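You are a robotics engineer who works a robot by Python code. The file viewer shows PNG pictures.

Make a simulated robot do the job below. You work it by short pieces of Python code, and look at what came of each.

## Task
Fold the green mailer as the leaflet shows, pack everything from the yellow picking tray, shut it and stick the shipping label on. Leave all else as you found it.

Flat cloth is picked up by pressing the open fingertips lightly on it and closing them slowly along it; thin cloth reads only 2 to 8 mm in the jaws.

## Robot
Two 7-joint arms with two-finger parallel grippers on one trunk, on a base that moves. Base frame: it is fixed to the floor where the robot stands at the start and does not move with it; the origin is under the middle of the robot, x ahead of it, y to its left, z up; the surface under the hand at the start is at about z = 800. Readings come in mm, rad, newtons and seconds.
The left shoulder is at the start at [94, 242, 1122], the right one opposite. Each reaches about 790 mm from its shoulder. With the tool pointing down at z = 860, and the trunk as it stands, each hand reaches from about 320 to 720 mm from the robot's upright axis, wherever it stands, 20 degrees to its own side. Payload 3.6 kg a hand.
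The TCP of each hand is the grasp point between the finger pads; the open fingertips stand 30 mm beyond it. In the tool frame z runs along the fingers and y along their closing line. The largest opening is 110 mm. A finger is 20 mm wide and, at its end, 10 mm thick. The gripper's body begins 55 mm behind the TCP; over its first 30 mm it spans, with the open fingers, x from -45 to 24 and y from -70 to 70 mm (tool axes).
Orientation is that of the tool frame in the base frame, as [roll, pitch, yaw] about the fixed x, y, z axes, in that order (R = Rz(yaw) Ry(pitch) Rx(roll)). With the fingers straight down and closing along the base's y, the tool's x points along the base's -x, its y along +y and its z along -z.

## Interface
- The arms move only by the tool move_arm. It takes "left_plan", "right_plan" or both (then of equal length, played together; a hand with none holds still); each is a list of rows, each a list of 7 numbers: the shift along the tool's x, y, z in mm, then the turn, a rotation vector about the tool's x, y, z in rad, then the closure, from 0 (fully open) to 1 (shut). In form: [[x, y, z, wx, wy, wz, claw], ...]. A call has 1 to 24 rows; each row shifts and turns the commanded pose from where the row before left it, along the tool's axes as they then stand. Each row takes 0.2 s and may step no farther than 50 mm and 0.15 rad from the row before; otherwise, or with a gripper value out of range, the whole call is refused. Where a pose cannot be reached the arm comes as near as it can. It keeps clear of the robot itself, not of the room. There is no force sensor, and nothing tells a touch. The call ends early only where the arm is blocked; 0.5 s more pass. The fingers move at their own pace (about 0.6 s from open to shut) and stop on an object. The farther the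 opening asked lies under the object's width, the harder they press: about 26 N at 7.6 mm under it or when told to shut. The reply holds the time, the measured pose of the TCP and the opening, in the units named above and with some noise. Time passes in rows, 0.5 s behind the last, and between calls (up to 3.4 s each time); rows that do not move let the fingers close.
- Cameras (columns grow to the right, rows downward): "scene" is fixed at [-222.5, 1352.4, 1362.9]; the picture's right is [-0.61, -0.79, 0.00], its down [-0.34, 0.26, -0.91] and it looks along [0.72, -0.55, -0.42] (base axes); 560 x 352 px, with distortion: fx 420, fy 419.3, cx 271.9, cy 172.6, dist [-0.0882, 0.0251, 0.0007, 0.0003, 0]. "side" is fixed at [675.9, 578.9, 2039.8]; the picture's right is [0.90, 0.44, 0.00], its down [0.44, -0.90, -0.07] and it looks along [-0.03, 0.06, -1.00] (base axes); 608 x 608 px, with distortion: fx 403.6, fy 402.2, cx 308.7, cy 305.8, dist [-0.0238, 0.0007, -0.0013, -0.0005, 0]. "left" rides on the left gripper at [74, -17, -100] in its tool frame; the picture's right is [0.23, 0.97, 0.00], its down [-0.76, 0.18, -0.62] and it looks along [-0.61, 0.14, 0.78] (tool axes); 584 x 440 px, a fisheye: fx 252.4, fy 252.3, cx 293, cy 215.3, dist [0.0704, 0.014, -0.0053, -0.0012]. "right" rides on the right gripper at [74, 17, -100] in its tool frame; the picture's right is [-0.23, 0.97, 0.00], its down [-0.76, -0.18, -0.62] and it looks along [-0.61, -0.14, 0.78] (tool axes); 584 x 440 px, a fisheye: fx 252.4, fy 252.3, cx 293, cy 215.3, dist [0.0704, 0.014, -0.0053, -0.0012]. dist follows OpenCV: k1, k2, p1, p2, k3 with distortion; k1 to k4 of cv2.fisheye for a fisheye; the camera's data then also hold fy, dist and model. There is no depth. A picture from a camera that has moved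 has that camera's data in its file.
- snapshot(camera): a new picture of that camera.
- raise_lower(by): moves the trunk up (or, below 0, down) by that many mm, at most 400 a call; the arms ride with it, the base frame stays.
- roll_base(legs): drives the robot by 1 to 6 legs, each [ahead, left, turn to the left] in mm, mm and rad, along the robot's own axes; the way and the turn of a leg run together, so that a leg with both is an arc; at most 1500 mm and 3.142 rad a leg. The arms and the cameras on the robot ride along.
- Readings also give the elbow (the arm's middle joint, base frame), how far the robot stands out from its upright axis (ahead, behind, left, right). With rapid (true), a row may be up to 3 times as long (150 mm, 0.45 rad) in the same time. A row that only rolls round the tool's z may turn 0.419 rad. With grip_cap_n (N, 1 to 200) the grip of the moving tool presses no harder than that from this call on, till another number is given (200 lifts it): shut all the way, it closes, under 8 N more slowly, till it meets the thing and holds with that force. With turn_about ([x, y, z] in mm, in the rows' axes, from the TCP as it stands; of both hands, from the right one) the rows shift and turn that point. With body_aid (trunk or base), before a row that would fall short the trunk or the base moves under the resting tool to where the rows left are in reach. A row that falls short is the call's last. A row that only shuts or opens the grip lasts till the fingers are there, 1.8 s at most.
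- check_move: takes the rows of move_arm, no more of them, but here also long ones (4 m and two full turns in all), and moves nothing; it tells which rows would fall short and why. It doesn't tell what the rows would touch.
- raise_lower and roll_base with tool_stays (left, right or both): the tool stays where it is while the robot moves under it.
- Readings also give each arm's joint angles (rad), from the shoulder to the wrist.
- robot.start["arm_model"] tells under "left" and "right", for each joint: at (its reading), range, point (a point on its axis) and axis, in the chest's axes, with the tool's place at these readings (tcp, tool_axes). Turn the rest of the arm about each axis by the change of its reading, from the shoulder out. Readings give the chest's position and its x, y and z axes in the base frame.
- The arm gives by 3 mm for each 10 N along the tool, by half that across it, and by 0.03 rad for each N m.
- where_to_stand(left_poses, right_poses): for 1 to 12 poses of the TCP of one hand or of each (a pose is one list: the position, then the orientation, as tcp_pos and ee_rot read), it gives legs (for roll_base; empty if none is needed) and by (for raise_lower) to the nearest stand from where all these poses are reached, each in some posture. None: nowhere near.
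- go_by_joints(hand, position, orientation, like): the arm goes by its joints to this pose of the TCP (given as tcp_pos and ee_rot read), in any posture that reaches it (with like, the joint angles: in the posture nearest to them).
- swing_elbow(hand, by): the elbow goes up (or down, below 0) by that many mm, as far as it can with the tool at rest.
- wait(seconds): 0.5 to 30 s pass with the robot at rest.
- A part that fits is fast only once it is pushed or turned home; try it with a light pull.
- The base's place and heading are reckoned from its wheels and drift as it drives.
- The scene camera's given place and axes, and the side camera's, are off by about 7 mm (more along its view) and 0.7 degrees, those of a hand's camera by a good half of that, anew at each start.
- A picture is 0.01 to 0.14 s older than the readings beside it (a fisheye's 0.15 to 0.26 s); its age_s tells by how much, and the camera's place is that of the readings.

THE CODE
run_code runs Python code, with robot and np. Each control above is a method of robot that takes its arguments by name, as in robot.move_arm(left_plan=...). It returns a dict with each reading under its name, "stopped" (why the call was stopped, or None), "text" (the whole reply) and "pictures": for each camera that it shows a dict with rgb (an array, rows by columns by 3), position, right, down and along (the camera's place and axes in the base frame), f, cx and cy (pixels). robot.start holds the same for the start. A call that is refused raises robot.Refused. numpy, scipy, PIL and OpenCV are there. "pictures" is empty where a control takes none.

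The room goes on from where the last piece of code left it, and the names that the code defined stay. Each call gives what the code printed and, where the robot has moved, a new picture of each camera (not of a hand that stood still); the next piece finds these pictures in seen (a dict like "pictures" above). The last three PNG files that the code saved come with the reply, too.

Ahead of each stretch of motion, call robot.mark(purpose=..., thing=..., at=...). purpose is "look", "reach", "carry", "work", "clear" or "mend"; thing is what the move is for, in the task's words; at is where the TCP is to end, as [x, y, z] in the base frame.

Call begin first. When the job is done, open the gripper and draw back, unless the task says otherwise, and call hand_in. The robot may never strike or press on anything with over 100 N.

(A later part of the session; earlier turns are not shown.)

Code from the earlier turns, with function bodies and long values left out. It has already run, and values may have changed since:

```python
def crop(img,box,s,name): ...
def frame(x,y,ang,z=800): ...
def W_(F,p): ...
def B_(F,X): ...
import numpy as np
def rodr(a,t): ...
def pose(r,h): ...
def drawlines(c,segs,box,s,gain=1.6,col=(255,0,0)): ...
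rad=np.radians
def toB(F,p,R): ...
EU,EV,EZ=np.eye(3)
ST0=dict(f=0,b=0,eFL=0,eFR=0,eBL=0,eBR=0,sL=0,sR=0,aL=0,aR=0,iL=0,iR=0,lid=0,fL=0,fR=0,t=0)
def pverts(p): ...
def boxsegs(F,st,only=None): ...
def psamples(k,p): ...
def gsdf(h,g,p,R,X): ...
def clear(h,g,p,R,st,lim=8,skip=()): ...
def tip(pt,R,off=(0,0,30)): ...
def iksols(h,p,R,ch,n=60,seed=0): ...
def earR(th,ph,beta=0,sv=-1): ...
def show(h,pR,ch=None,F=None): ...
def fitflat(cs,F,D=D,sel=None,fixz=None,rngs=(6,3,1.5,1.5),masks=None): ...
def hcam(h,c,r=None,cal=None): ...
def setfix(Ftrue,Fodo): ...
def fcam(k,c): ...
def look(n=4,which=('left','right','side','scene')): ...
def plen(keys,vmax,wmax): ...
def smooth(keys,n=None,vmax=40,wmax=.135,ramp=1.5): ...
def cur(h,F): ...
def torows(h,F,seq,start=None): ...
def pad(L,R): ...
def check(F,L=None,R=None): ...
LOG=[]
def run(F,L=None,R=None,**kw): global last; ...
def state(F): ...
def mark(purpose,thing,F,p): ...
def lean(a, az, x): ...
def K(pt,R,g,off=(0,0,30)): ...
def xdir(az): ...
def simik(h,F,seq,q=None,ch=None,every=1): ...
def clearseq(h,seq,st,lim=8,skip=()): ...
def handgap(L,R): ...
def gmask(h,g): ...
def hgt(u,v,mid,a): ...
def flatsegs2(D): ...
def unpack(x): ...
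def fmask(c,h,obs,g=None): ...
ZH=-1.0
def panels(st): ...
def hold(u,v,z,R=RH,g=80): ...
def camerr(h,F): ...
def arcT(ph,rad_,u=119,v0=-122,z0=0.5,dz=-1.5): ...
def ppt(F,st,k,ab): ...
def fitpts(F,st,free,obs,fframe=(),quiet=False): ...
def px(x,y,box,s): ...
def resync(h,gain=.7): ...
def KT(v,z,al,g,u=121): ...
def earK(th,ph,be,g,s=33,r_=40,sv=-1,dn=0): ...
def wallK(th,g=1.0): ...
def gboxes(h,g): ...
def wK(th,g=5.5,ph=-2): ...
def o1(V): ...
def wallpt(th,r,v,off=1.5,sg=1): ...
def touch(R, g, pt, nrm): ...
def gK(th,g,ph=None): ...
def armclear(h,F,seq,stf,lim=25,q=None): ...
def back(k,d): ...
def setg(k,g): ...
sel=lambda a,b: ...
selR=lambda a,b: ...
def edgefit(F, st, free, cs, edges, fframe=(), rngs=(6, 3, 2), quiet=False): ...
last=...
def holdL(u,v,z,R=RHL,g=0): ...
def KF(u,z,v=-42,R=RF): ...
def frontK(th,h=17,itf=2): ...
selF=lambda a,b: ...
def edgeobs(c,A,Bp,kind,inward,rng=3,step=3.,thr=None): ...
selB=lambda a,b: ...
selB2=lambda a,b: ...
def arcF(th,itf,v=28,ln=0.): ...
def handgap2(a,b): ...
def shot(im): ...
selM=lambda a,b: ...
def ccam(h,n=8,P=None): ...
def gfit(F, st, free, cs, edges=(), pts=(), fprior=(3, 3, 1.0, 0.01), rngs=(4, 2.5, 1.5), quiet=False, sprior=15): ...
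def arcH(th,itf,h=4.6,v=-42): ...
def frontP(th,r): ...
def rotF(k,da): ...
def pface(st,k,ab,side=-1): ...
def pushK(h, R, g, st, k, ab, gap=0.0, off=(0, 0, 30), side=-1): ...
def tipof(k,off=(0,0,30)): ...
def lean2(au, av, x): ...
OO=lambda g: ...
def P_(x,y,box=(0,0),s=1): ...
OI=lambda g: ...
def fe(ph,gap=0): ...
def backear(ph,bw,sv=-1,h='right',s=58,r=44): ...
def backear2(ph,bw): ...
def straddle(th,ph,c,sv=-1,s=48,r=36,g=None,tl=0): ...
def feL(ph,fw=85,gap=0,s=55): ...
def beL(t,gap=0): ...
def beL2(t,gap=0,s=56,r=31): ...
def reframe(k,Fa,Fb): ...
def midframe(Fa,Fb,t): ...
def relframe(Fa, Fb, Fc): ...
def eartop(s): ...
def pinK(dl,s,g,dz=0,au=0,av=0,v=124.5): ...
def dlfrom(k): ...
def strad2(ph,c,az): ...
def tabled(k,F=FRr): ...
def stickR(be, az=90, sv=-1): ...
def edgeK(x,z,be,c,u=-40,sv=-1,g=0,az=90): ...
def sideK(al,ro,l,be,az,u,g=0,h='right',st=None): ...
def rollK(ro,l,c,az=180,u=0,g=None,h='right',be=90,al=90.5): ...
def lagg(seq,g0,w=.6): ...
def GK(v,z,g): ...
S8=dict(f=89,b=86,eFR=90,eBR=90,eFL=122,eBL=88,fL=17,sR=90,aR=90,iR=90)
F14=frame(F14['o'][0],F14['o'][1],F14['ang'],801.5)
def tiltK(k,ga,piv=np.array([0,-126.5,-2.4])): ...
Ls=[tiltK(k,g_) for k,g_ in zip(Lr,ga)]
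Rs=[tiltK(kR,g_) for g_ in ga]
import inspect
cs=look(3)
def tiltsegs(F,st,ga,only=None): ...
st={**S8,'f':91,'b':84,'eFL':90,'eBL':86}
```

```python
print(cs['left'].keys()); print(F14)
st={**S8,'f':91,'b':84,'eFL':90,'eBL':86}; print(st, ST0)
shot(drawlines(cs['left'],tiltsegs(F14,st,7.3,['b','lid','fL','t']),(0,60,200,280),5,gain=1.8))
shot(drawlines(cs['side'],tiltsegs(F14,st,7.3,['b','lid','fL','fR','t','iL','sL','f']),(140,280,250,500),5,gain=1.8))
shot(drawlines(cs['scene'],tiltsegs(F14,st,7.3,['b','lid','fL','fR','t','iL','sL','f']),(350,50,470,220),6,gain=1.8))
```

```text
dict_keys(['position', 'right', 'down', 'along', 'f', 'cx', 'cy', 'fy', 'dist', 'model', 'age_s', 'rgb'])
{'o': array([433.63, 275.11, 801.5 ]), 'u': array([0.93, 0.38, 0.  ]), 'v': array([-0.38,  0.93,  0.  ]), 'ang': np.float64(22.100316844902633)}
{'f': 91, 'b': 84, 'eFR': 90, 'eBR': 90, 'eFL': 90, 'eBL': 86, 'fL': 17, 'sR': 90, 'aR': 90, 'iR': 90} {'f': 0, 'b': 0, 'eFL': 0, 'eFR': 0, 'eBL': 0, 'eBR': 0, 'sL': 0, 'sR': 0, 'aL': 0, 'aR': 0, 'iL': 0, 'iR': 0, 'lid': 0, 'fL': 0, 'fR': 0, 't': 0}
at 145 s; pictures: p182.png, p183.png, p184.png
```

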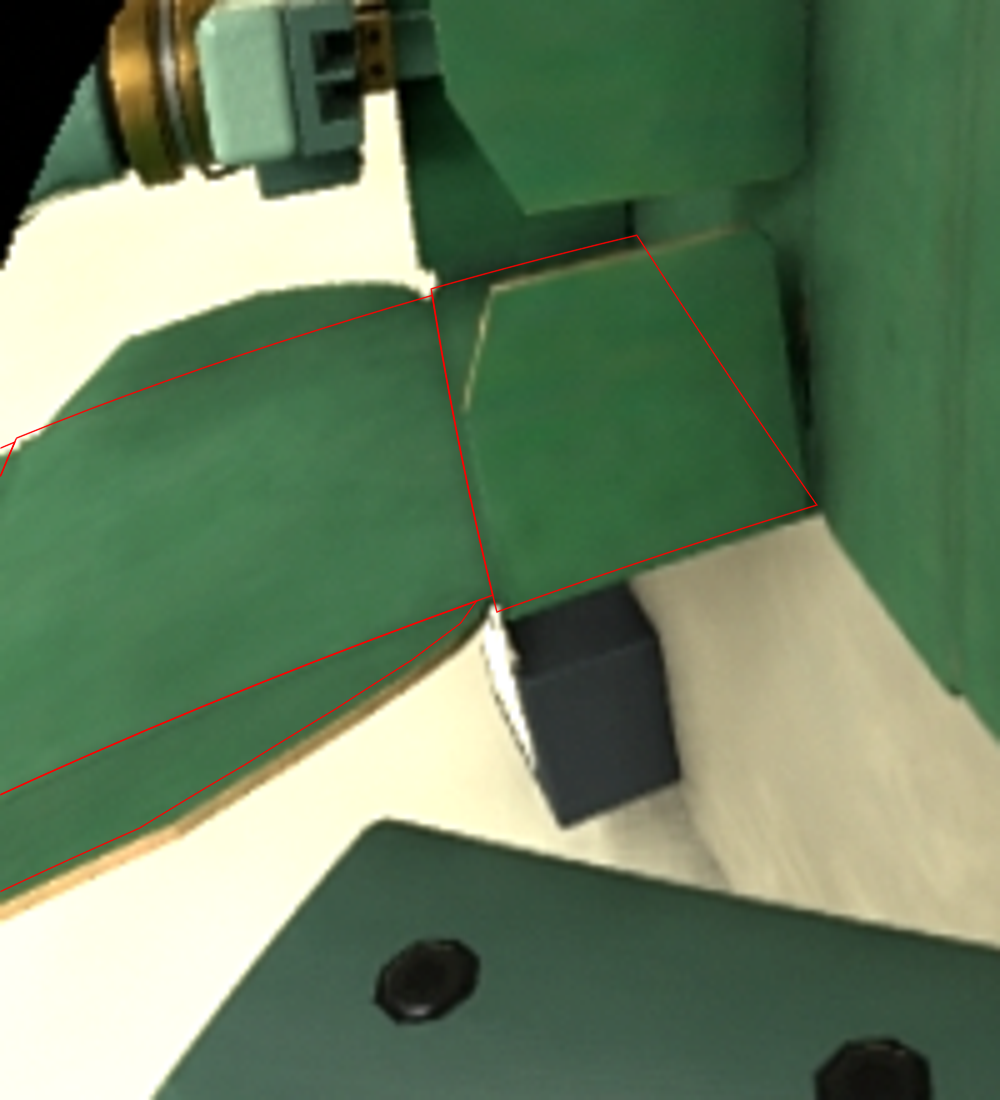

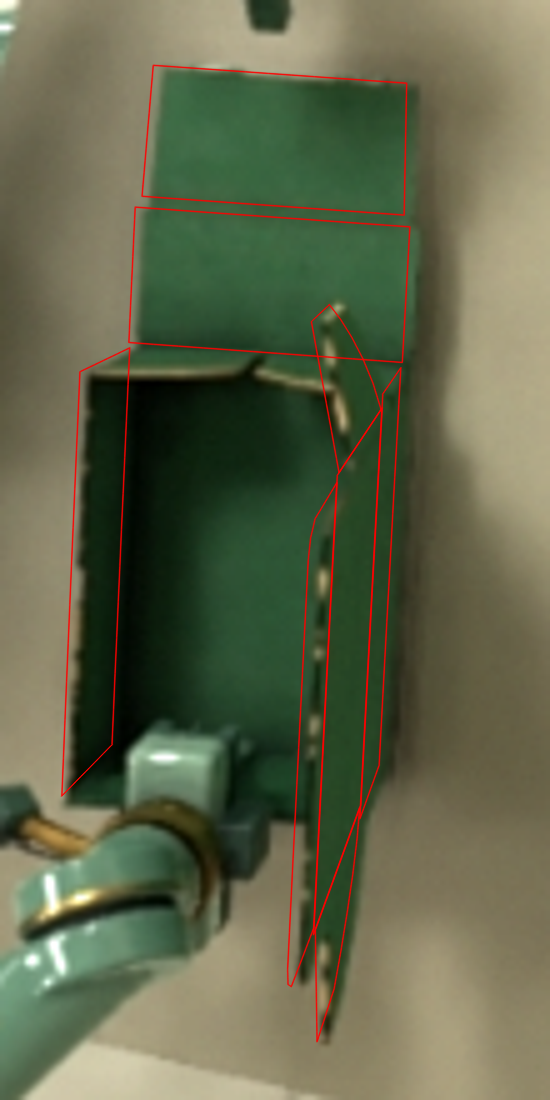

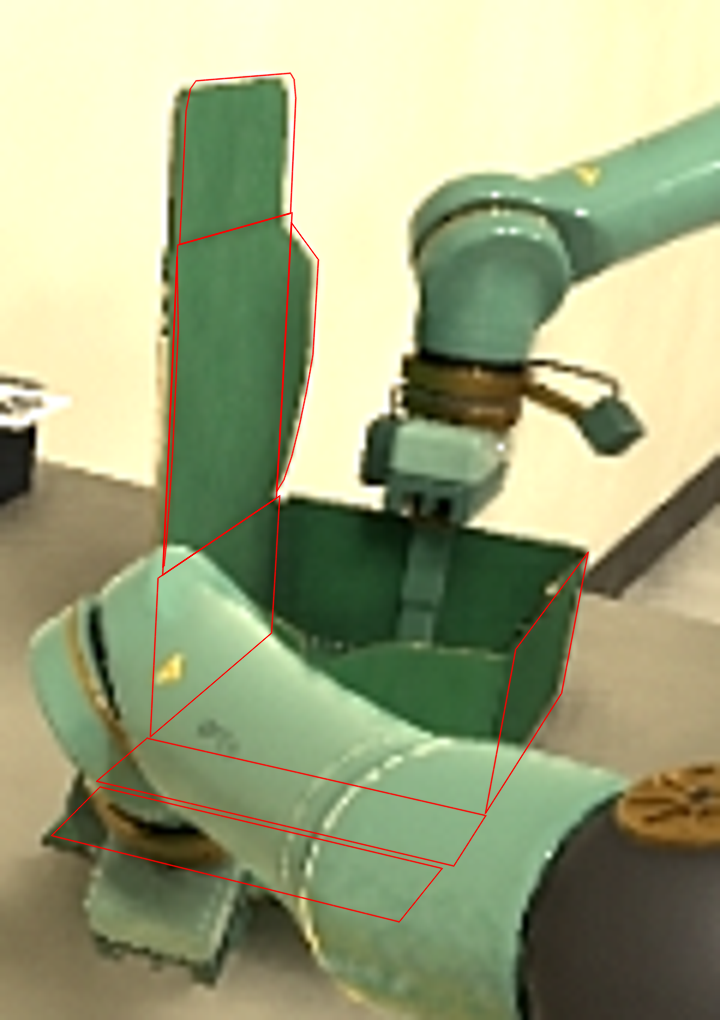

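```python
def untilt(c,F,ga):
    T=rodr(F['u'],rad(-ga)); pw=W_(F,[0,-126.5,-2.4]); d=dict(c)
    d['position']=pw+T@(np.array(c['position'])-pw)
    for k in ('right','down','along'): d[k]=T@np.array(c[k])
    return d
bx=(40,0,360,280)
pts=[('left','iL',(78.3,-75.3),P_(883,166,bx,4)),('left','iL',(78.3,75.3),P_(775,990,bx,4)),('left','sL',(81.5,-82),P_(635,84,bx,4)),('left','sL',(81.5,82),P_(606,797,bx,4)),
 ('left','sL',(0,82),P_(500,652,bx,4)),('left','eFL',(53,74.7),P_(197,316,bx,4)),('left','eFL',(77.2,62.5),P_(260,410,bx,4)),('left','eBL',(53,74.7),P_(213,570,bx,4)),('left','eBL',(77.2,62.5),P_(235,470,bx,4)),
 ('left','fL',(71.3,73),P_(175,825,(0,60,200,280),5)),('left','b',(80.2,122),P_(498,615,(0,60,200,280),5))]
for ga in (6.5,7.,7.5):
    cu={'left':untilt(cs['left'],F14,ga)}
    Fx,sx=gfit(F14,st,['sL','eFL','eBL','fL','b','f'],cu,pts=pts,fprior=(5,2,2,.01))
```

```text
{'sL': 0.7, 'eFL': 81.8, 'eBL': 86.9, 'fL': 18.0, 'b': 83.9, 'f': 89.7} dF [ 3.76 -3.98 -0.1   0.  ] n [] med 0.29 ptres [ 0.2  0.1 -0.1 -0.1 -1.   0.3 -0.4 -1.   0.9  0.3  0.5 -0.5  0.2 -0.2  0.2 -0.5  0.2  0.2 -1.6  0.3  3.   0.3]
{'sL': -0.4, 'eFL': 88.8, 'eBL': 83.0, 'fL': 15.6, 'b': 85.2, 'f': 91.5} dF [ 3.5  -3.47 -0.13 -0.  ] n [] med 0.4 ptres [ 0.5 -0.   0.   0.3 -2.2 -0.1 -1.3 -0.6 -0.6  0.7 -0.1  1.2 -0.3 -0.1 -0.8 -0.5 -0.   0.5 -4.2  0.3  0.7 -0.8]
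{'sL': -1.7, 'eFL': 94.9, 'eBL': 80.1, 'fL': 13.2, 'b': 86.6, 'f': 93.6} dF [ 4.14 -3.55  0.   -0.  ] n [] med 0.36 ptres [ 0.4 -0.1  0.2  0.3 -3.7  0.  -2.2 -0.1 -2.3  1.3 -0.2  2.9 -0.1 -0.2 -1.9 -0.6 -0.3  0.9 -6.7  0.3 -1.6 -1.7]
at 145 s; pictures: none, as the robot has not moved
```

```python
o=W_(F14,[3.3,-2.6,0]); F15=frame(o[0],o[1],F14['ang']-0.2,o[2])
S8={**S8,'f':90.5,'b':84,'eFL':86,'eBL':86,'fL':17}
from scipy.spatial import cKDTree
def pgap(st,a,b):
    P=panels(st); A=psamples(a,P[a]); B=psamples(b,P[b]); d,i=cKDTree(B).query(A); j=d.argmin(); return d[j].round(1),A[j].round(0),B[i[j]].round(0)
for al,ro in [(25,22),(40,22),(48,22),(55,22),(62,22),(72,22),(80,22),(90,24),(90,42),(55,5),(65,5),(75,5),(85,5)]:
    s={**S8,'sL':al,'aL':ro/2,'iL':ro/2}; print(al,ro,pgap(s,'iL','fL'),pgap(s,'sL','fL'))
keysL=[]
for al,ro,l,be in [(10,9,69,45),(25,18,68,45),(40,22,59,48),(55,22,49,56),(72,22,45,67),(90,24,44,79)]:
    k,s=sideK(al,ro,l,be,180,-8,h='left',st=S8); keysL.append((k,s)); print(al,tipof(k),k[1][:,2].round(2),k[1][:,0].round(2),clear('left',0,k[0],k[1],s,12))
```

```text
25 22 (np.float64(85.7), array([ 78., 207.,  40.]), array([ 82., 145.,  99.])) (np.float64(78.3), array([ 82., 162.,  16.]), array([ 86., 129.,  87.]))
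40 22 (np.float64(54.1), array([ 75., 229., 126.]), array([ 77., 181., 151.])) (np.float64(63.9), array([ 82., 185.,  50.]), array([ 82., 145.,  99.]))
48 22 (np.float64(31.4), array([ 75., 210., 139.]), array([ 77., 182., 154.])) (np.float64(52.5), array([ 82., 180.,  60.]), array([ 82., 145.,  99.]))
55 22 (np.float64(11.5), array([ 75., 192., 148.]), array([ 77., 182., 154.])) (np.float64(42.8), array([ 82., 172.,  66.]), array([ 82., 145.,  99.]))
62 22 (np.float64(1.9), array([ 76., 171., 132.]), array([ 78., 171., 133.])) (np.float64(33.5), array([ 82., 163.,  71.]), array([ 82., 145.,  99.]))
72 22 (np.float64(4.1), array([ 77., 150., 104.]), array([ 81., 150., 105.])) (np.float64(21.3), array([ 82., 150.,  77.]), array([ 84., 138.,  94.]))
80 22 (np.float64(6.1), array([ 78., 137.,  95.]), array([ 84., 138.,  94.])) (np.float64(12.8), array([ 82., 139.,  79.]), array([ 85., 131.,  89.]))
90 24 (np.float64(8.9), array([ 78., 124.,  87.]), array([ 87., 127.,  86.])) (np.float64(7.5), array([ 82., 125.,  80.]), array([ 87., 124.,  86.]))
90 42 (np.float64(9.3), array([ 78., 123.,  87.]), array([ 87., 124.,  86.])) (np.float64(7.5), array([ 82., 125.,  80.]), array([ 87., 124.,  86.]))
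55 5 (np.float64(34.6), array([ 76., 202., 117.]), array([ 78., 171., 133.])) (np.float64(42.8), array([ 82., 172.,  66.]), array([ 82., 145.,  99.]))
65 5 (np.float64(6.9), array([ 75., 188., 150.]), array([ 77., 182., 154.])) (np.float64(29.7), array([ 82., 160.,  73.]), array([ 83., 142.,  97.]))
75 5 (np.float64(3.7), array([ 77., 152., 107.]), array([ 81., 152., 107.])) (np.float64(17.9), array([ 82., 146.,  78.]), array([ 84., 136.,  92.]))
85 5 (np.float64(6.9), array([ 78., 133.,  90.]), array([ 85., 134.,  90.])) (np.float64(8.6), array([ 82., 132.,  80.]), array([ 86., 129.,  87.]))
10 [ -8.  282.8  21.2] [ 0.   -0.71 -0.71] [-1.  0. -0.] ['iL:tip-:0']
25 [ -8.  262.3  75.2] [ 0.   -0.71 -0.71] [-1.  0. -0.] ['iL:tip-:0']
40 [ -8.  228.3 104.2] [ 0.   -0.67 -0.74] [-1.  0. -0.] ['iL:tip-:0']
55 [ -8.  195.6 117.4] [ 0.   -0.56 -0.83] [-1.  0. -0.] ['iL:tip-:0']
72 [ -8.  156.6 128.7] [ 0.   -0.39 -0.92] [-1.  0. -0.] ['iL:tip-:0']
90 [ -8.  113.  130.5] [ 0.   -0.19 -0.98] [-1.  0. -0.] ['iL:tip-:0']
at 145 s; pictures: none, as the robot has not moved
```

```python
for k,(c,e) in gboxes('left',0).items(): print(k,(c-e).round(0),(c+e).round(0))
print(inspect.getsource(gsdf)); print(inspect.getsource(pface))
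shot(crop(seen['scene'],(400,70,480,160),8) if False else drawlines(cs['scene'],[],(395,65,485,165),9,gain=1.6))
```

```text
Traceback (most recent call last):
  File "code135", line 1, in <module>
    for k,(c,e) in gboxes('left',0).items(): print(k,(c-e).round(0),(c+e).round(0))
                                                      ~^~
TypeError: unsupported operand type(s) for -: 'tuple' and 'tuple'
at 145 s; pictures: none, as the robot has not moved
```

```python
for k,(c,e) in gboxes('left',0).items(): c=np.array(c,float); e=np.array(e,float); print(k,(c-e).round(0),(c+e).round(0))
# right hand model drawn over the scene picture, to check the body's extent
def handsegs(h,g=None):
    p,R=pose(last,h); S=[]
    for k,(c,e) in gboxes(h,last[h+'_finger_gap'] if g is None else g).items():
        c=np.array(c,float); e=np.array(e,float)
        for a in range(3):
            b1,b2=[i for i in range(3) if i!=a]
            for s1 in (-1,1):
                for s2 in (-1,1):
                    v=np.zeros(3); v[b1]=s1*e[b1]; v[b2]=s2*e[b2]; d=np.zeros(3); d[a]=e[a]
                    S.append((p+R@(c+v-d),p+R@(c+v+d)))
    return S
shot(np.hstack([drawlines(cs['scene'],handsegs('right'),(395,65,485,165),9,gain=1.6),drawlines(cs['scene'],[],(395,65,485,165),9,gain=1.6)]))
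shot(np.hstack([drawlines(cs['left'],handsegs('right'),(0,20,130,130),7,gain=1.3),drawlines(cs['left'],[],(0,20,130,130),7,gain=1.3)]))
```

```text
tip+ [-10.   0.   0.] [10. 10. 30.]
fing+ [-11.   0. -55.] [11. 16.  0.]
tip- [-10. -10.   0.] [10.  0. 30.]
fing- [-11. -16. -55.] [11.  0.  0.]
body [ -25.  -71. -115.] [ 25.  71. -55.]
motor [ -46.  -28. -105.] [  0.  28. -55.]
cam [  61.  -39. -129.] [101.   1. -89.]
strut [  20.  -23. -134.] [  70.   -3. -110.]
neck [ -38.  -38. -168.] [  38.   38. -112.]
at 145 s; pictures: p185.png, p186.png
```

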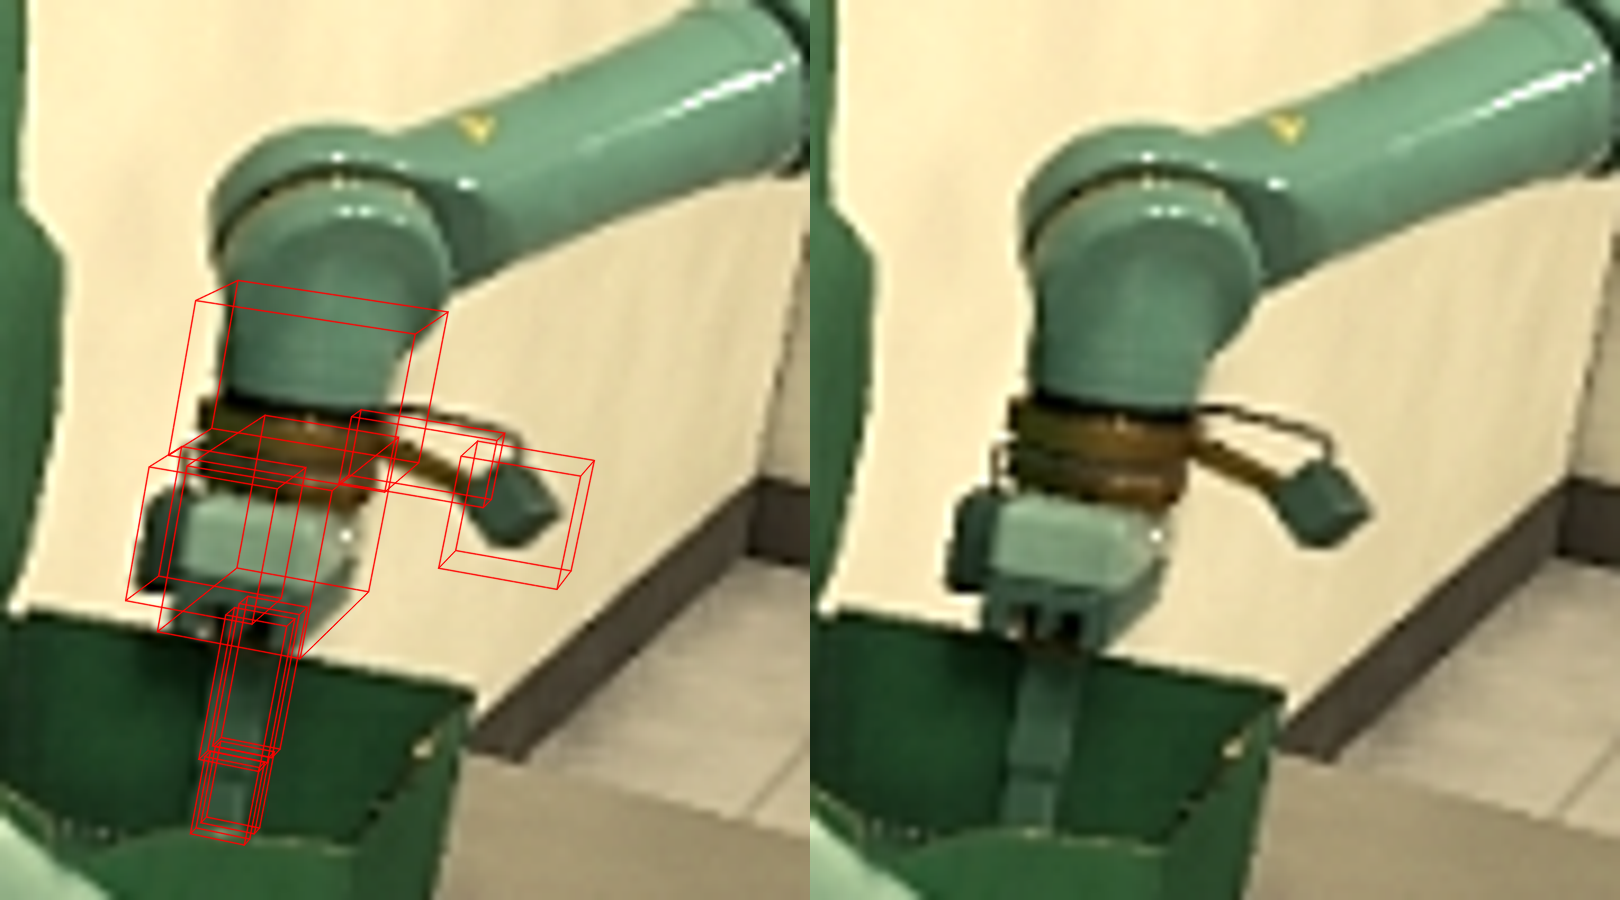

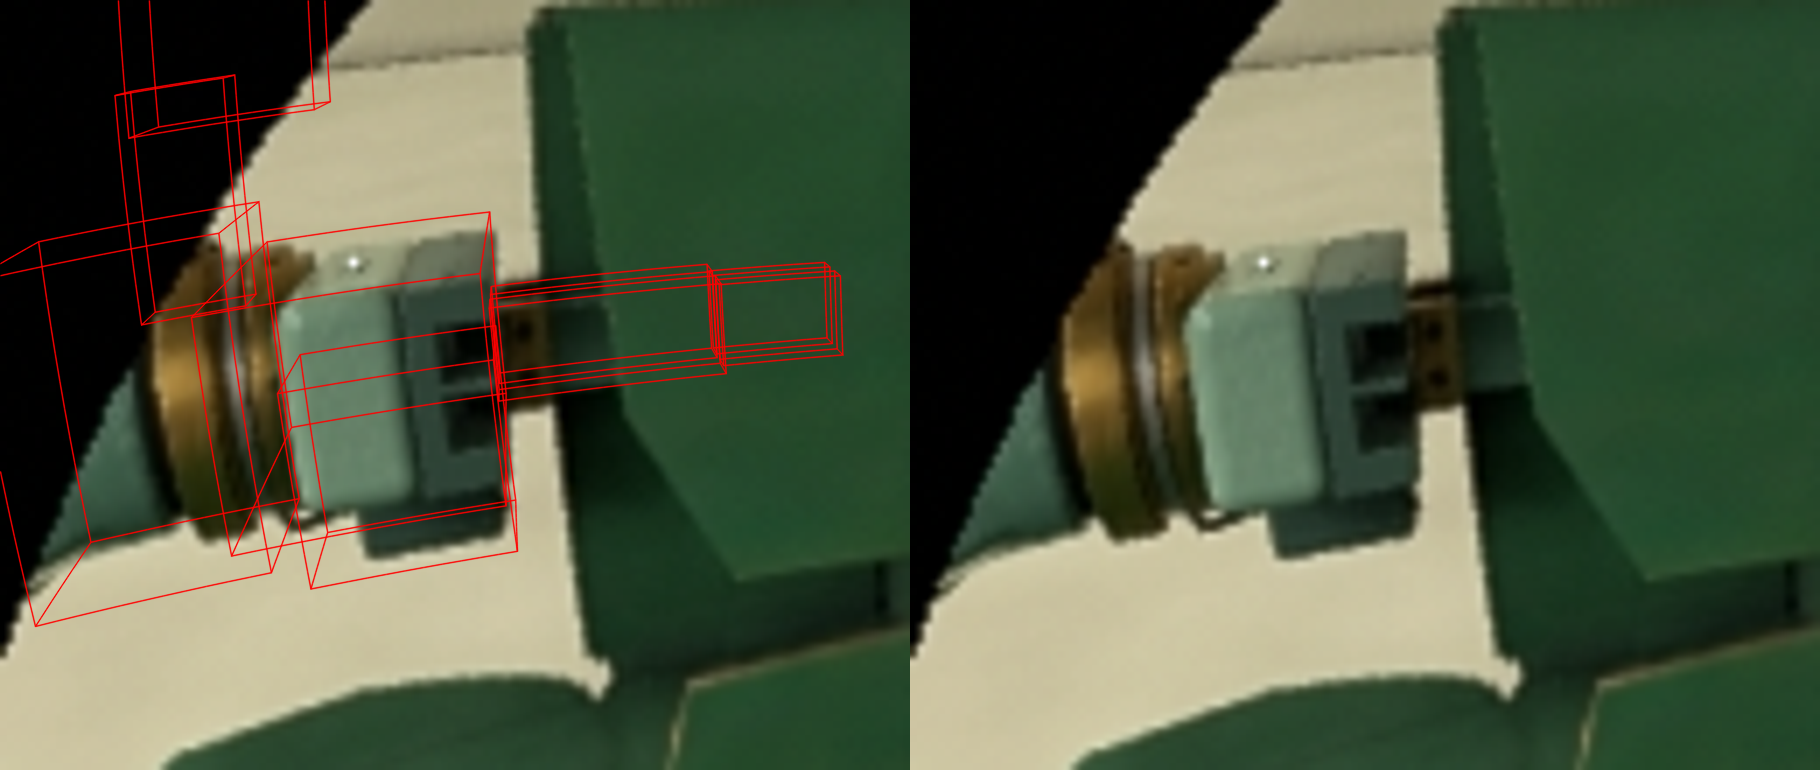

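```python
def edgeof(al,ro):
    s={**S8,'sL':al,'aL':ro/2,'iL':ro/2}; P,n=pface(s,'iL',(78.3,0)); return P,s
def eK(al,ro,be,c,u=-8):
    P,s=edgeof(al,ro); return edgeK(P[1]-125.2+1,P[2],be,c,u=u,sv=1,g=0,az=180)
kA=[cur('left',F15),K([-11,305,27],stickR(50,180,1),0),K([-11,289,25],stickR(52,180,1),0),eK(9.5,12,56,20,-11),eK(9.5,13,62,20,-11)]
kB=[kA[-1],eK(10,17,72,20,-10),eK(10,25,83,21,-9),eK(10,42,91,22),eK(10,60,92,22),eK(11,76,92,22)]
L1=kA[1:]+smooth(kB,vmax=20,wmax=.125,ramp=1.)
r0=reframe(Rs[0],F14,F14)
R1=[reframe(tiltK(r0,g),F14,F15) for g in (7.5,6.,3.,0.)]; R1+= [R1[-1]]*(len(L1)-4)
for i,(l,r) in enumerate(zip(L1,R1)): print(i,tipof(l),l[1][:,2].round(2),'|',tipof(r),r[1][:,2].round(2),r[2])
check(F15,L1,R1); clearseq('left',L1,S8,10,skip=('iL','aL','sL'))
for al,ro in [(11,76),(20,90),(28,92),(35,92),(45,90),(60,88),(75,87),(90,87),(30,75),(40,75),(50,70)]:
    P,s=edgeof(al,ro); print(al,ro,P.round(0),pgap(s,'iL','fL'),pgap(s,'iL','eBL')[0])
```

```text
0 [-11. 305.  27.] [ 0.   -0.64 -0.77] | [  -3.1 -123.2   11.9] [-0.    0.13 -0.99] 0
1 [-11. 289.  25.] [ 0.   -0.62 -0.79] | [  -3.1 -122.8   11.9] [-0.    0.1  -0.99] 0
2 [-11.  283.1  20.8] [ 0.   -0.56 -0.83] | [  -3.1 -122.1   11.8] [-0.    0.05 -1.  ] 0
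3 [-11.  284.9  21.9] [ 0.   -0.47 -0.88] | [  -3.1 -121.4   11.7] [ 0.  0. -1.] 0
4 [-10.6 285.5  24. ] [-0.   -0.42 -0.91] | [  -3.1 -121.4   11.7] [ 0.  0. -1.] 0
5 [-10. 286.  29.] [-0.   -0.3  -0.95] | [  -3.1 -121.4   11.7] [ 0.  0. -1.] 0
6 [ -9.4 285.6  34.4] [-0.   -0.19 -0.98] | [  -3.1 -121.4   11.7] [ 0.  0. -1.] 0
7 [ -8.6 281.2  43.9] [-0.   -0.08 -1.  ] | [  -3.1 -121.4   11.7] [ 0.  0. -1.] 0
8 [ -8.  269.1  57.9] [-0.    0.02 -1.  ] | [  -3.1 -121.4   11.7] [ 0.  0. -1.] 0
9 [ -8.  252.9  67.9] [-0.    0.03 -1.  ] | [  -3.1 -121.4   11.7] [ 0.  0. -1.] 0
10 [ -8.  235.   74.2] [ 0.    0.03 -1.  ] | [  -3.1 -121.4   11.7] [ 0.  0. -1.] 0
11 [ -8.  225.5  76.2] [ 0.    0.03 -1.  ] | [  -3.1 -121.4   11.7] [ 0.  0. -1.] 0
left 12 rows, max step 26.7 0.12
right 12 rows, max step 2.3 0.052
every row is in reach
11 76 [  0. 214.  98.] (np.float64(55.0), array([ 75., 214.,  98.]), array([ 78., 168., 129.])) 82.3
20 90 [  0. 178. 107.] (np.float64(20.8), array([ 75., 178., 107.]), array([ 79., 161., 117.])) 58.6
28 92 [  0. 160. 112.] (np.float64(5.6), array([ 75., 160., 112.]), array([ 80., 157., 113.])) 46.0
35 92 [  0. 146. 115.] (np.float64(5.5), array([ 76., 153., 106.]), array([ 81., 152., 107.])) 37.9
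45 90 [  0. 127. 119.] (np.float64(5.8), array([ 76., 146., 100.]), array([ 82., 146., 101.])) 29.7
60 88 [  0.  98. 118.] (np.float64(6.9), array([ 77., 137.,  93.]), array([ 84., 138.,  94.])) 18.3
75 87 [  0.  69. 108.] (np.float64(7.8), array([ 78., 132.,  87.]), array([ 85., 131.,  89.])) 10.5
90 87 [ 0. 42. 90.] (np.float64(9.8), array([ 78., 121.,  85.]), array([ 87., 124.,  86.])) 8.3
30 75 [  0. 178. 122.] (np.float64(12.5), array([ 75., 178., 122.]), array([ 78., 168., 129.])) 61.8
40 75 [  0. 156. 129.] (np.float64(3.8), array([ 76., 161., 118.]), array([ 79., 162., 120.])) 48.7
50 70 [  0. 139. 136.] (np.float64(4.4), array([ 76., 154., 111.]), array([ 80., 155., 111.])) 40.2
at 145 s; pictures: scene, side
```

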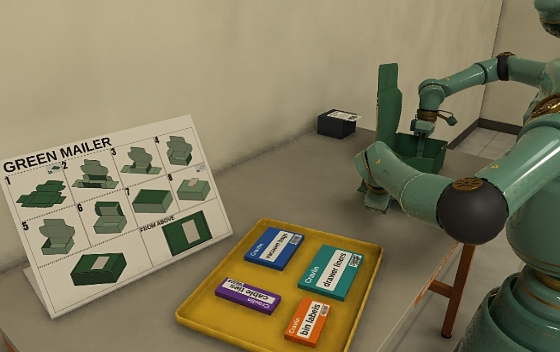

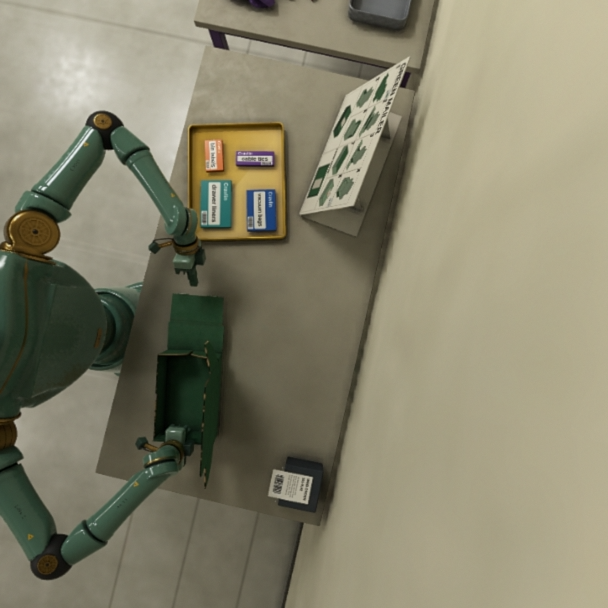

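```python
L1[0]=K([-11,304,25],stickR(50,180,1),0); L1[1]=K([-11,287,22],stickR(52,180,1),0)
R1=[reframe(tiltK(r0,g),F14,F15) for g in (7.5,7.3,4.5,1.5,0.)]; R1+= [R1[-1]]*(len(L1)-5)
mark('work','left side wall of the green mailer',F15,L1[-1][0])
run(F15,L1,R1)
cs=look(3)
P,s=edgeof(11,76)
shot(drawlines(cs['left'],boxsegs(F15,s,['base','sL','aL','iL','eFL','eBL','fL']),(40,0,400,300),3.5,gain=1.8))
```

```text
left tip [ -7.4 225.6  77.7] err [0.5 0.1 1.5] [-0.  -0.1  0. ] gap 0.0 q [ 1.69  0.6  -1.54  2.05  2.14 -1.98  2.22] elb [-36. 506. 298.]
right tip [  -2.9 -121.6   10.8] err [ 0.2 -0.3 -0.9] [-0.   0.  -0.2] gap 8.9 q [ 1.81  0.83 -1.9   1.92 -2.1   1.52 -2.61] elb [-185. -330.  319.]
t 148.0 chest [33.6, 273.9, 1124.8]
at 148 s; pictures: scene, right, left, side, p187.png
```

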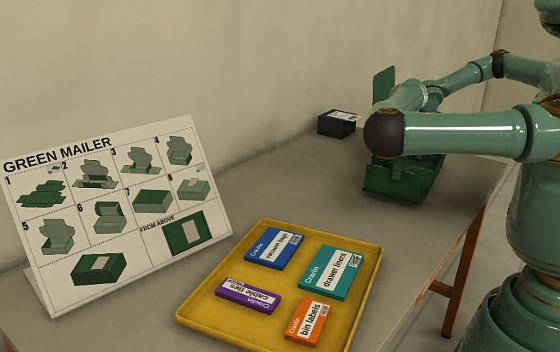

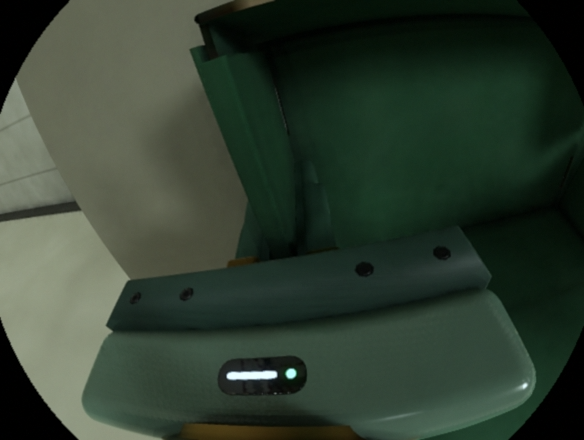

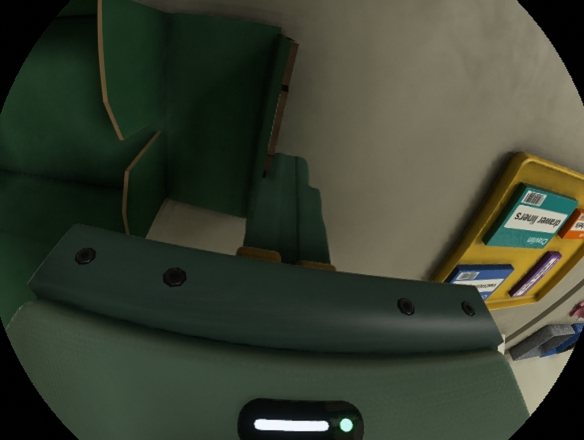

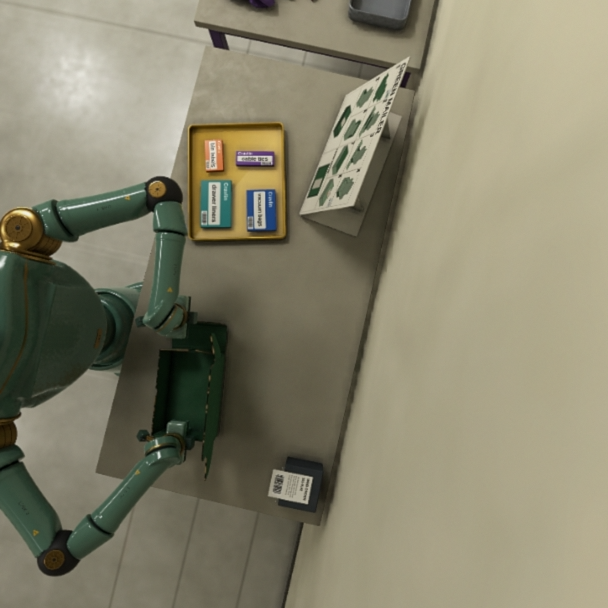

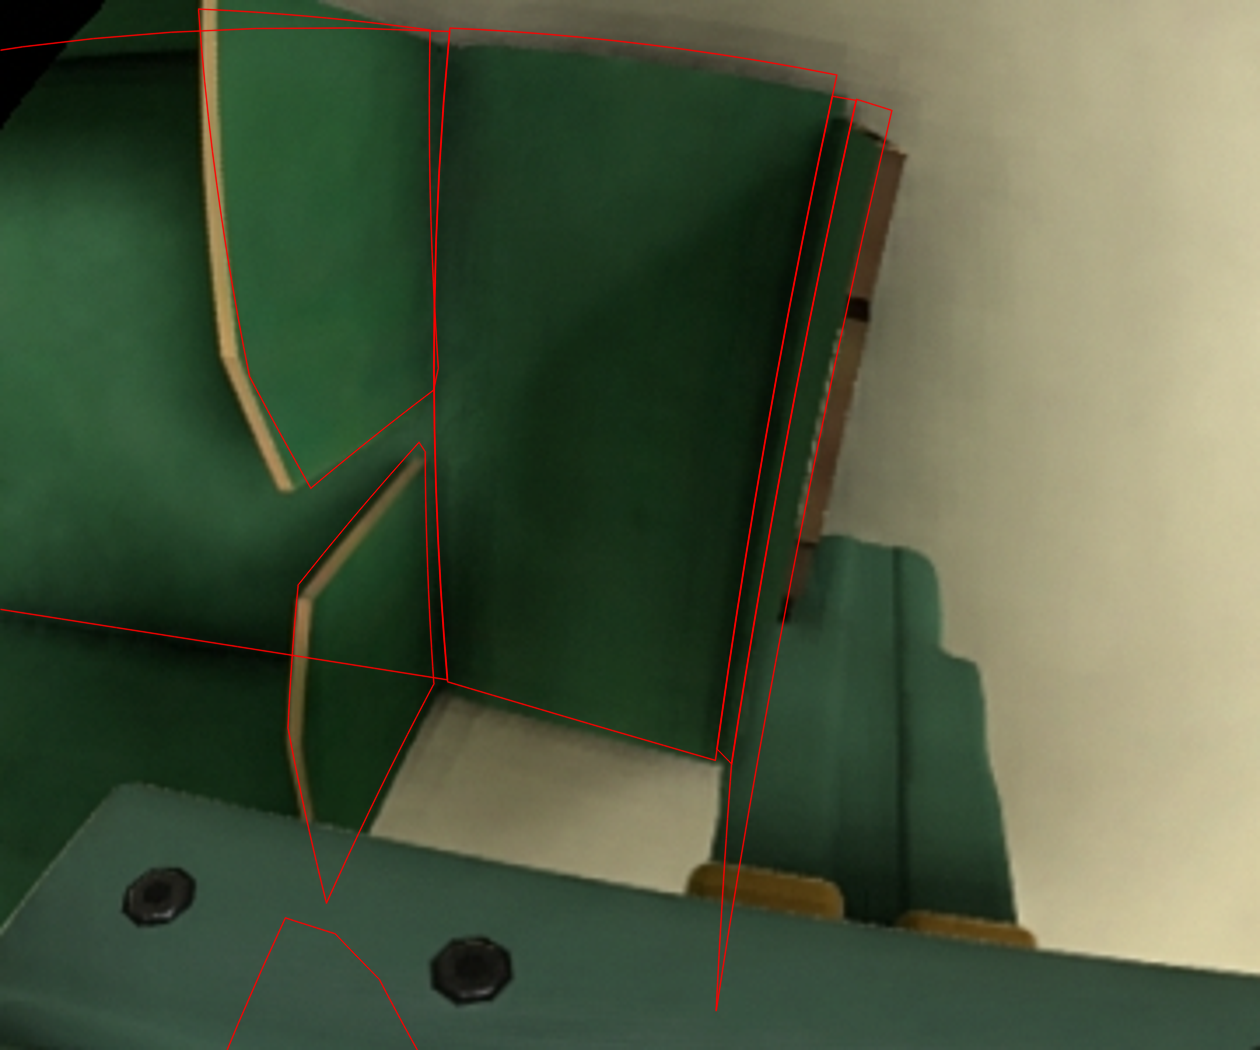

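```python
s={**s,'f':82,'eFL':88}
im1=drawlines(cs['right'],[],(170,0,400,280),4,gain=3.2); im2=drawlines(cs['right'],boxsegs(F15,s,['base','sR','aR','iR','f','eFR']),(170,0,400,280),4,gain=3.2)
shot(np.hstack([im1,im2]))
shot(drawlines(cs['side'],boxsegs(F15,s,['b','lid','fL','fR','t','iL','sL','f','sR']),(140,300,250,500),5,gain=1.8))
shot(drawlines(cs['scene'],[],(350,130,470,215),9,gain=1.8))
```

```text
at 148 s; pictures: p188.png, p189.png, p190.png
```

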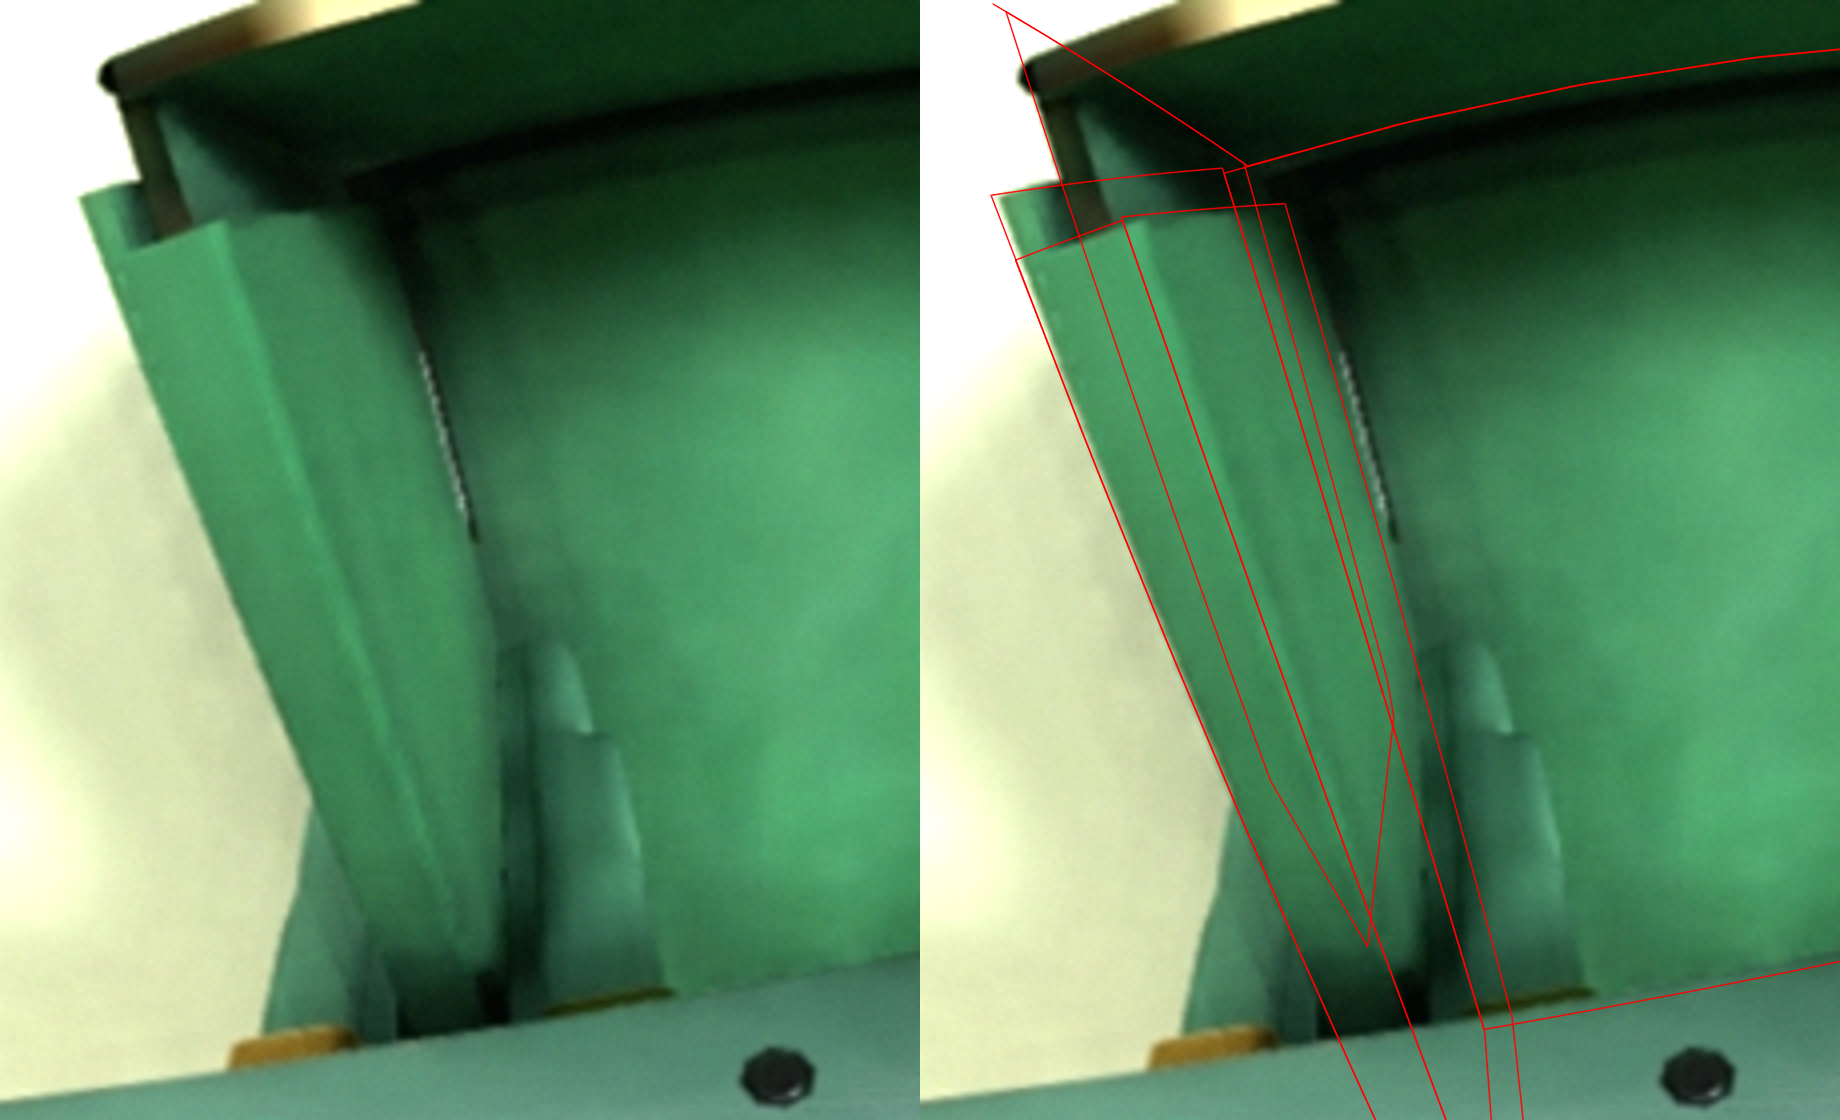

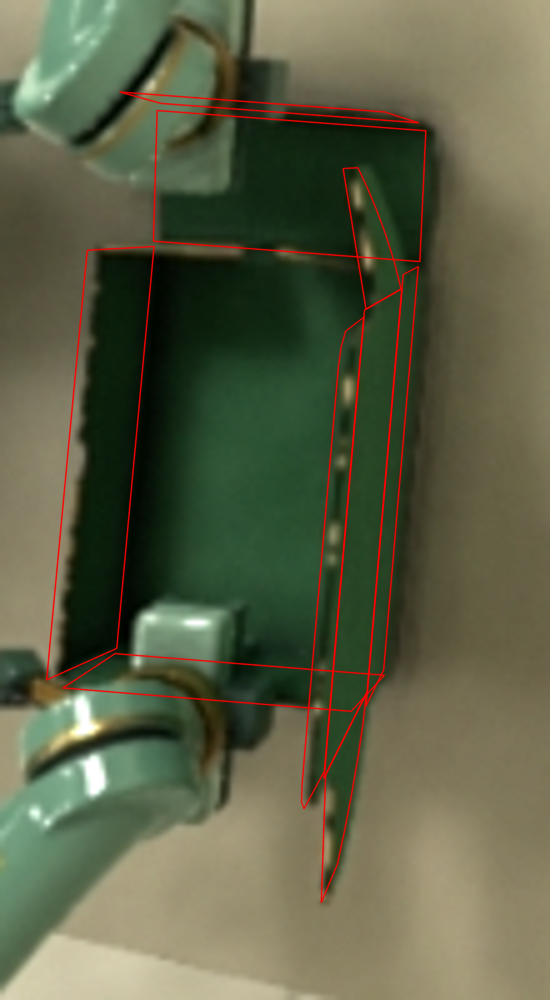

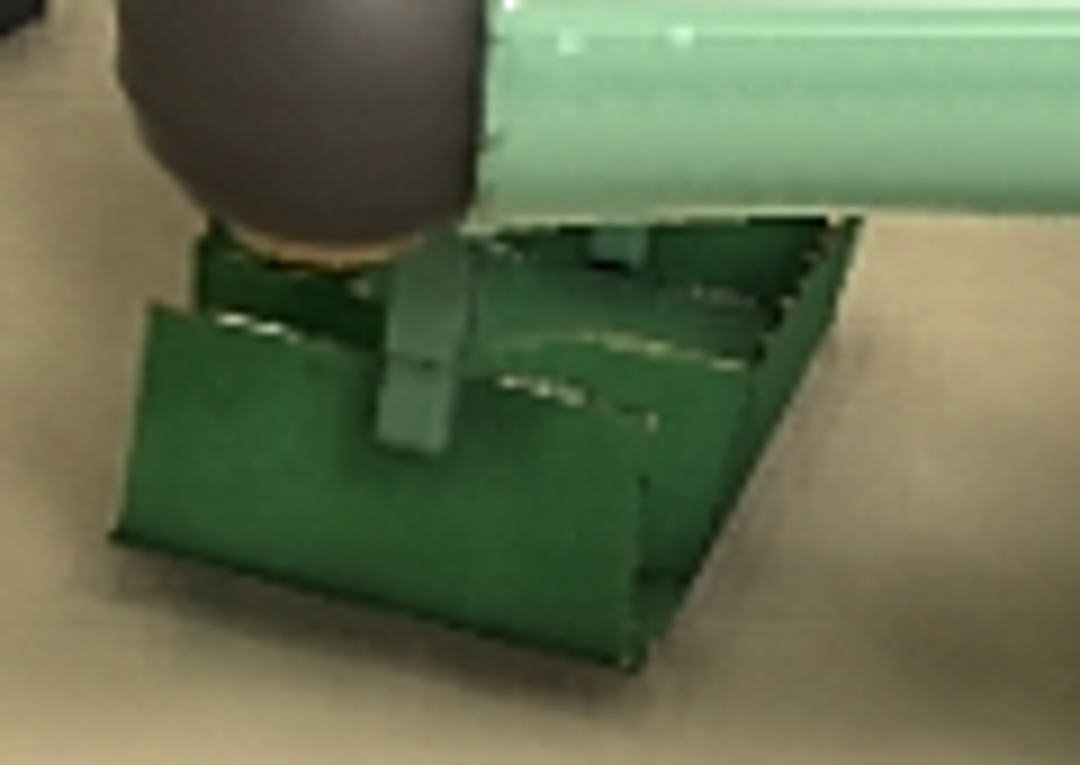

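```python
bx=(40,0,400,300)
pts=[('left','iL',(78.3,-75.3),P_(897,152,bx,3.5)),('left','sL',(81.5,-82),P_(845,97,bx,3.5)),('left','sL',(81.5,82),P_(722,768,bx,3.5)),('left','sL',(0,82),P_(445,692,bx,3.5)),('left','sL',(0,-82),P_(450,46,bx,3.5)),
 ('left','eFL',(53,74.7),P_(228,355,bx,3.5)),('left','eFL',(77.2,62.5),P_(287,489,bx,3.5)),('left','eBL',(53,74.7),P_(294,745,bx,3.5)),('left','eBL',(77.2,62.5),P_(304,599,bx,3.5))]
s0={**s,'f':84.5}
Fx,sx=gfit(F15,s0,['sL','iL','eFL','eBL'],cs,pts=pts,fprior=(5,5,2,.01))
print(B_(Fx,W_(F15,[-2.9,-121.6,10.8])).round(1))
for cm,l in LOG[-14:]:
    p,R=toB(F14,*cm['right']); pm,Rm=toB(F14,*pose(l,'right'))
    print(l['time_s'],(p+30*R[:,2]).round(1),(pm+30*Rm[:,2]).round(1),l['right_finger_gap'])
print(ZH,OO(20),OI(20))
```

```text
{'sL': 9.4, 'iL': 39.7, 'eFL': 86.8, 'eBL': 86.1} dF [ 2.93  0.92 -0.29  0.  ] n [] med 0.27 ptres [ 0.  -0.2 -1.1  0.2 -1.2 -0.5  1.3 -0.1  1.1 -0.2  0.4  0.7 -0.3 -0.2 -0.  -0.7 -0.   0.9]
[  -5.2 -122.5   10.8]
119.0 [-47.9  33.4  35.1] [-48.4  33.   36.4] 8.6
121.5 [ -86.7 -118.7   35.1] [ -85.6 -118.1   34.5] 8.6
124.5 [ -86.7 -118.7   35.1] [ -85.5 -118.3   34.5] 8.6
126.5 [ -61.7 -216.6   43.9] [ -61.2 -216.5   44.6] 57.4
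128.7 [ -44.8 -320.9  -27.7] [ -45.7 -320.6  -28. ] 0.1
129.9 [ -44.7 -312.4   30.9] [ -45.1 -313.9   29.1] 0.1
132.7 [ -10.7 -151.4  131.2] [ -11.3 -151.8  129. ] 0.1
134.7 [  -0.4 -140.1   89.9] [  -0.6 -140.1   89.9] 69.6
136.8 [  -0.2 -119.5   34.3] [  -0.4 -115.9   36.5] 23.9
138.5 [  -0.2 -122.5   16.3] [   0.5 -118.    35. ] 22.1
140.0 [  -0.2 -113.4    9.7] [  -1.1 -112.8    9.1] 34.6
141.1 [  -0.3 -123.9   11.7] [  -1.3 -124.3    9.9] 8.9
145.2 [  -0.3 -125.8   11.9] [  -1.3 -125.8    9.9] 8.9
148.0 [  -0.3 -123.9   11.7] [  -0.1 -124.2   10.8] 8.9
-1.0 (0, -15.0, 30) (0, 15.0, 30)
at 148 s; pictures: none, as the robot has not moved
```

```python
F16=Fx; S9={**S8,'f':84.5,'b':84,'eFL':87,'eBL':86}
RV=stickR(90,180,1)
def stL(al,ro): return {**S9,'sL':al,'aL':ro/2,'iL':ro/2}
def faceK(al,ro,l,g,u=-8,R=RV):
    # outer bottom edge of the inner finger on the wall's face
    P,n=pface(stL(al,ro),'iL',(l,u)); return K(P+n*.6,R,g,off=(0,-g/2-10,30))
def padK(al,ro,l,c,u=-8):
    P,n=pface(stL(al,ro),'iL',(l,u)); D=P+n*.8; vo=126.4+c; g=vo-D[1]
    return K([u,(vo+D[1])/2,D[2]],RV,g)
print(tipof(cur('left',F16)),tipof(faceK(9.4,78,58,0)))
kk=[cur('left',F16)]+[faceK(*a) for a in [(13,83,58,0,-10),(20,91,58,0,-10),(30,94,58,0,-10),(45,92,58,0,-9),(60,90,58,20,-8),(75,88,58,45,-6),(90.5,87,58,62,-4)]]
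L2=lagg(smooth(kk,vmax=20,ramp=1.5),0,.5)
for i,l in enumerate(L2): print(i,tipof(l),round(l[2],1),tipof(l,(0,-l[2]/2-10,30)))
check(F16,L2); clearseq('left',L2,S9,10,skip=('iL','aL','sL')); print(handgap2(L2[-1],cur('right',F16)))
for a in [(87,58,13),(105,57,11),(122,57,7),(138,60,4),(150,68,2),(158,74,1),(162,75,1)]:
    k=padK(90.5,*a); print(a,tipof(k),round(k[2],1),clear('left',k[2],k[0],k[1],stL(90.5,a[0]),6))
```

```text
[-12.  224.5  76.2] [ -8.  223.4  75.3]
0 [-10.7 218.9  78.5] 0.0 [-10.7 208.9  78.3]
1 [-10.  202.5  84.5] 0.0 [-10.  192.5  84.5]
2 [-10.  186.5  90.5] 0.0 [-10.  176.5  90.5]
3 [ -9.9 170.5  96.7] 0.0 [ -9.9 160.5  96.7]
4 [ -9.2 154.4 102.6] 0.0 [ -9.2 144.4 102.6]
5 [ -8.3 137.6 105.5] 8.0 [ -8.3 123.6 105.5]
6 [ -6.1 121.3 101.7] 29.4 [ -6.1  96.5 101.7]
7 [ -4.4 107.1  92.6] 50.3 [-4.4 72.  92.6]
8 [ -4.  102.8  88.5] 59.8 [-4.  63.  88.5]
9 [ -4.  102.8  88.5] 62.0 [-4.  61.8 88.5]
left 10 rows, max step 17.1 0.018
every row is in reach
{'body/body': 85, 'neck/body': 116, 'cam/body': 121}
(87, 58, 13) [ -8.  100.6  88.7] 77.5 ['iL:tip-:-1']
(105, 57, 11) [ -8.  100.7  70.1] 73.5 ['iL:tip-:0']
(122, 57, 7) [ -8.  101.7  53.8] 63.4 ['iL:tip-:1']
(138, 60, 4) [ -8.  104.1  38.5] 52.6 ['eFL:tip+:3', 'eBL:tip+:6', 'sL:tip+:4', 'aL:fing+:5', 'iL:tip-:-0']
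(150, 68, 2) [ -8.  106.1  23.4] 44.7 ['eFL:tip+:1', 'eBL:tip+:3', 'sL:tip+:2', 'aL:fing+:3', 'iL:tip-:0']
(158, 74, 1) [ -8.  108.7  13.2] 37.5 ['eFL:tip+:0', 'eBL:tip+:2', 'sL:tip+:1', 'aL:fing+:2', 'iL:tip-:0']
(162, 75, 1) [ -8.  110.9  10.2] 33.0 ['eFL:tip+:0', 'eBL:tip+:2', 'sL:tip+:1', 'aL:fing+:2', 'iL:tip-:0']
at 148 s; pictures: scene, side
```

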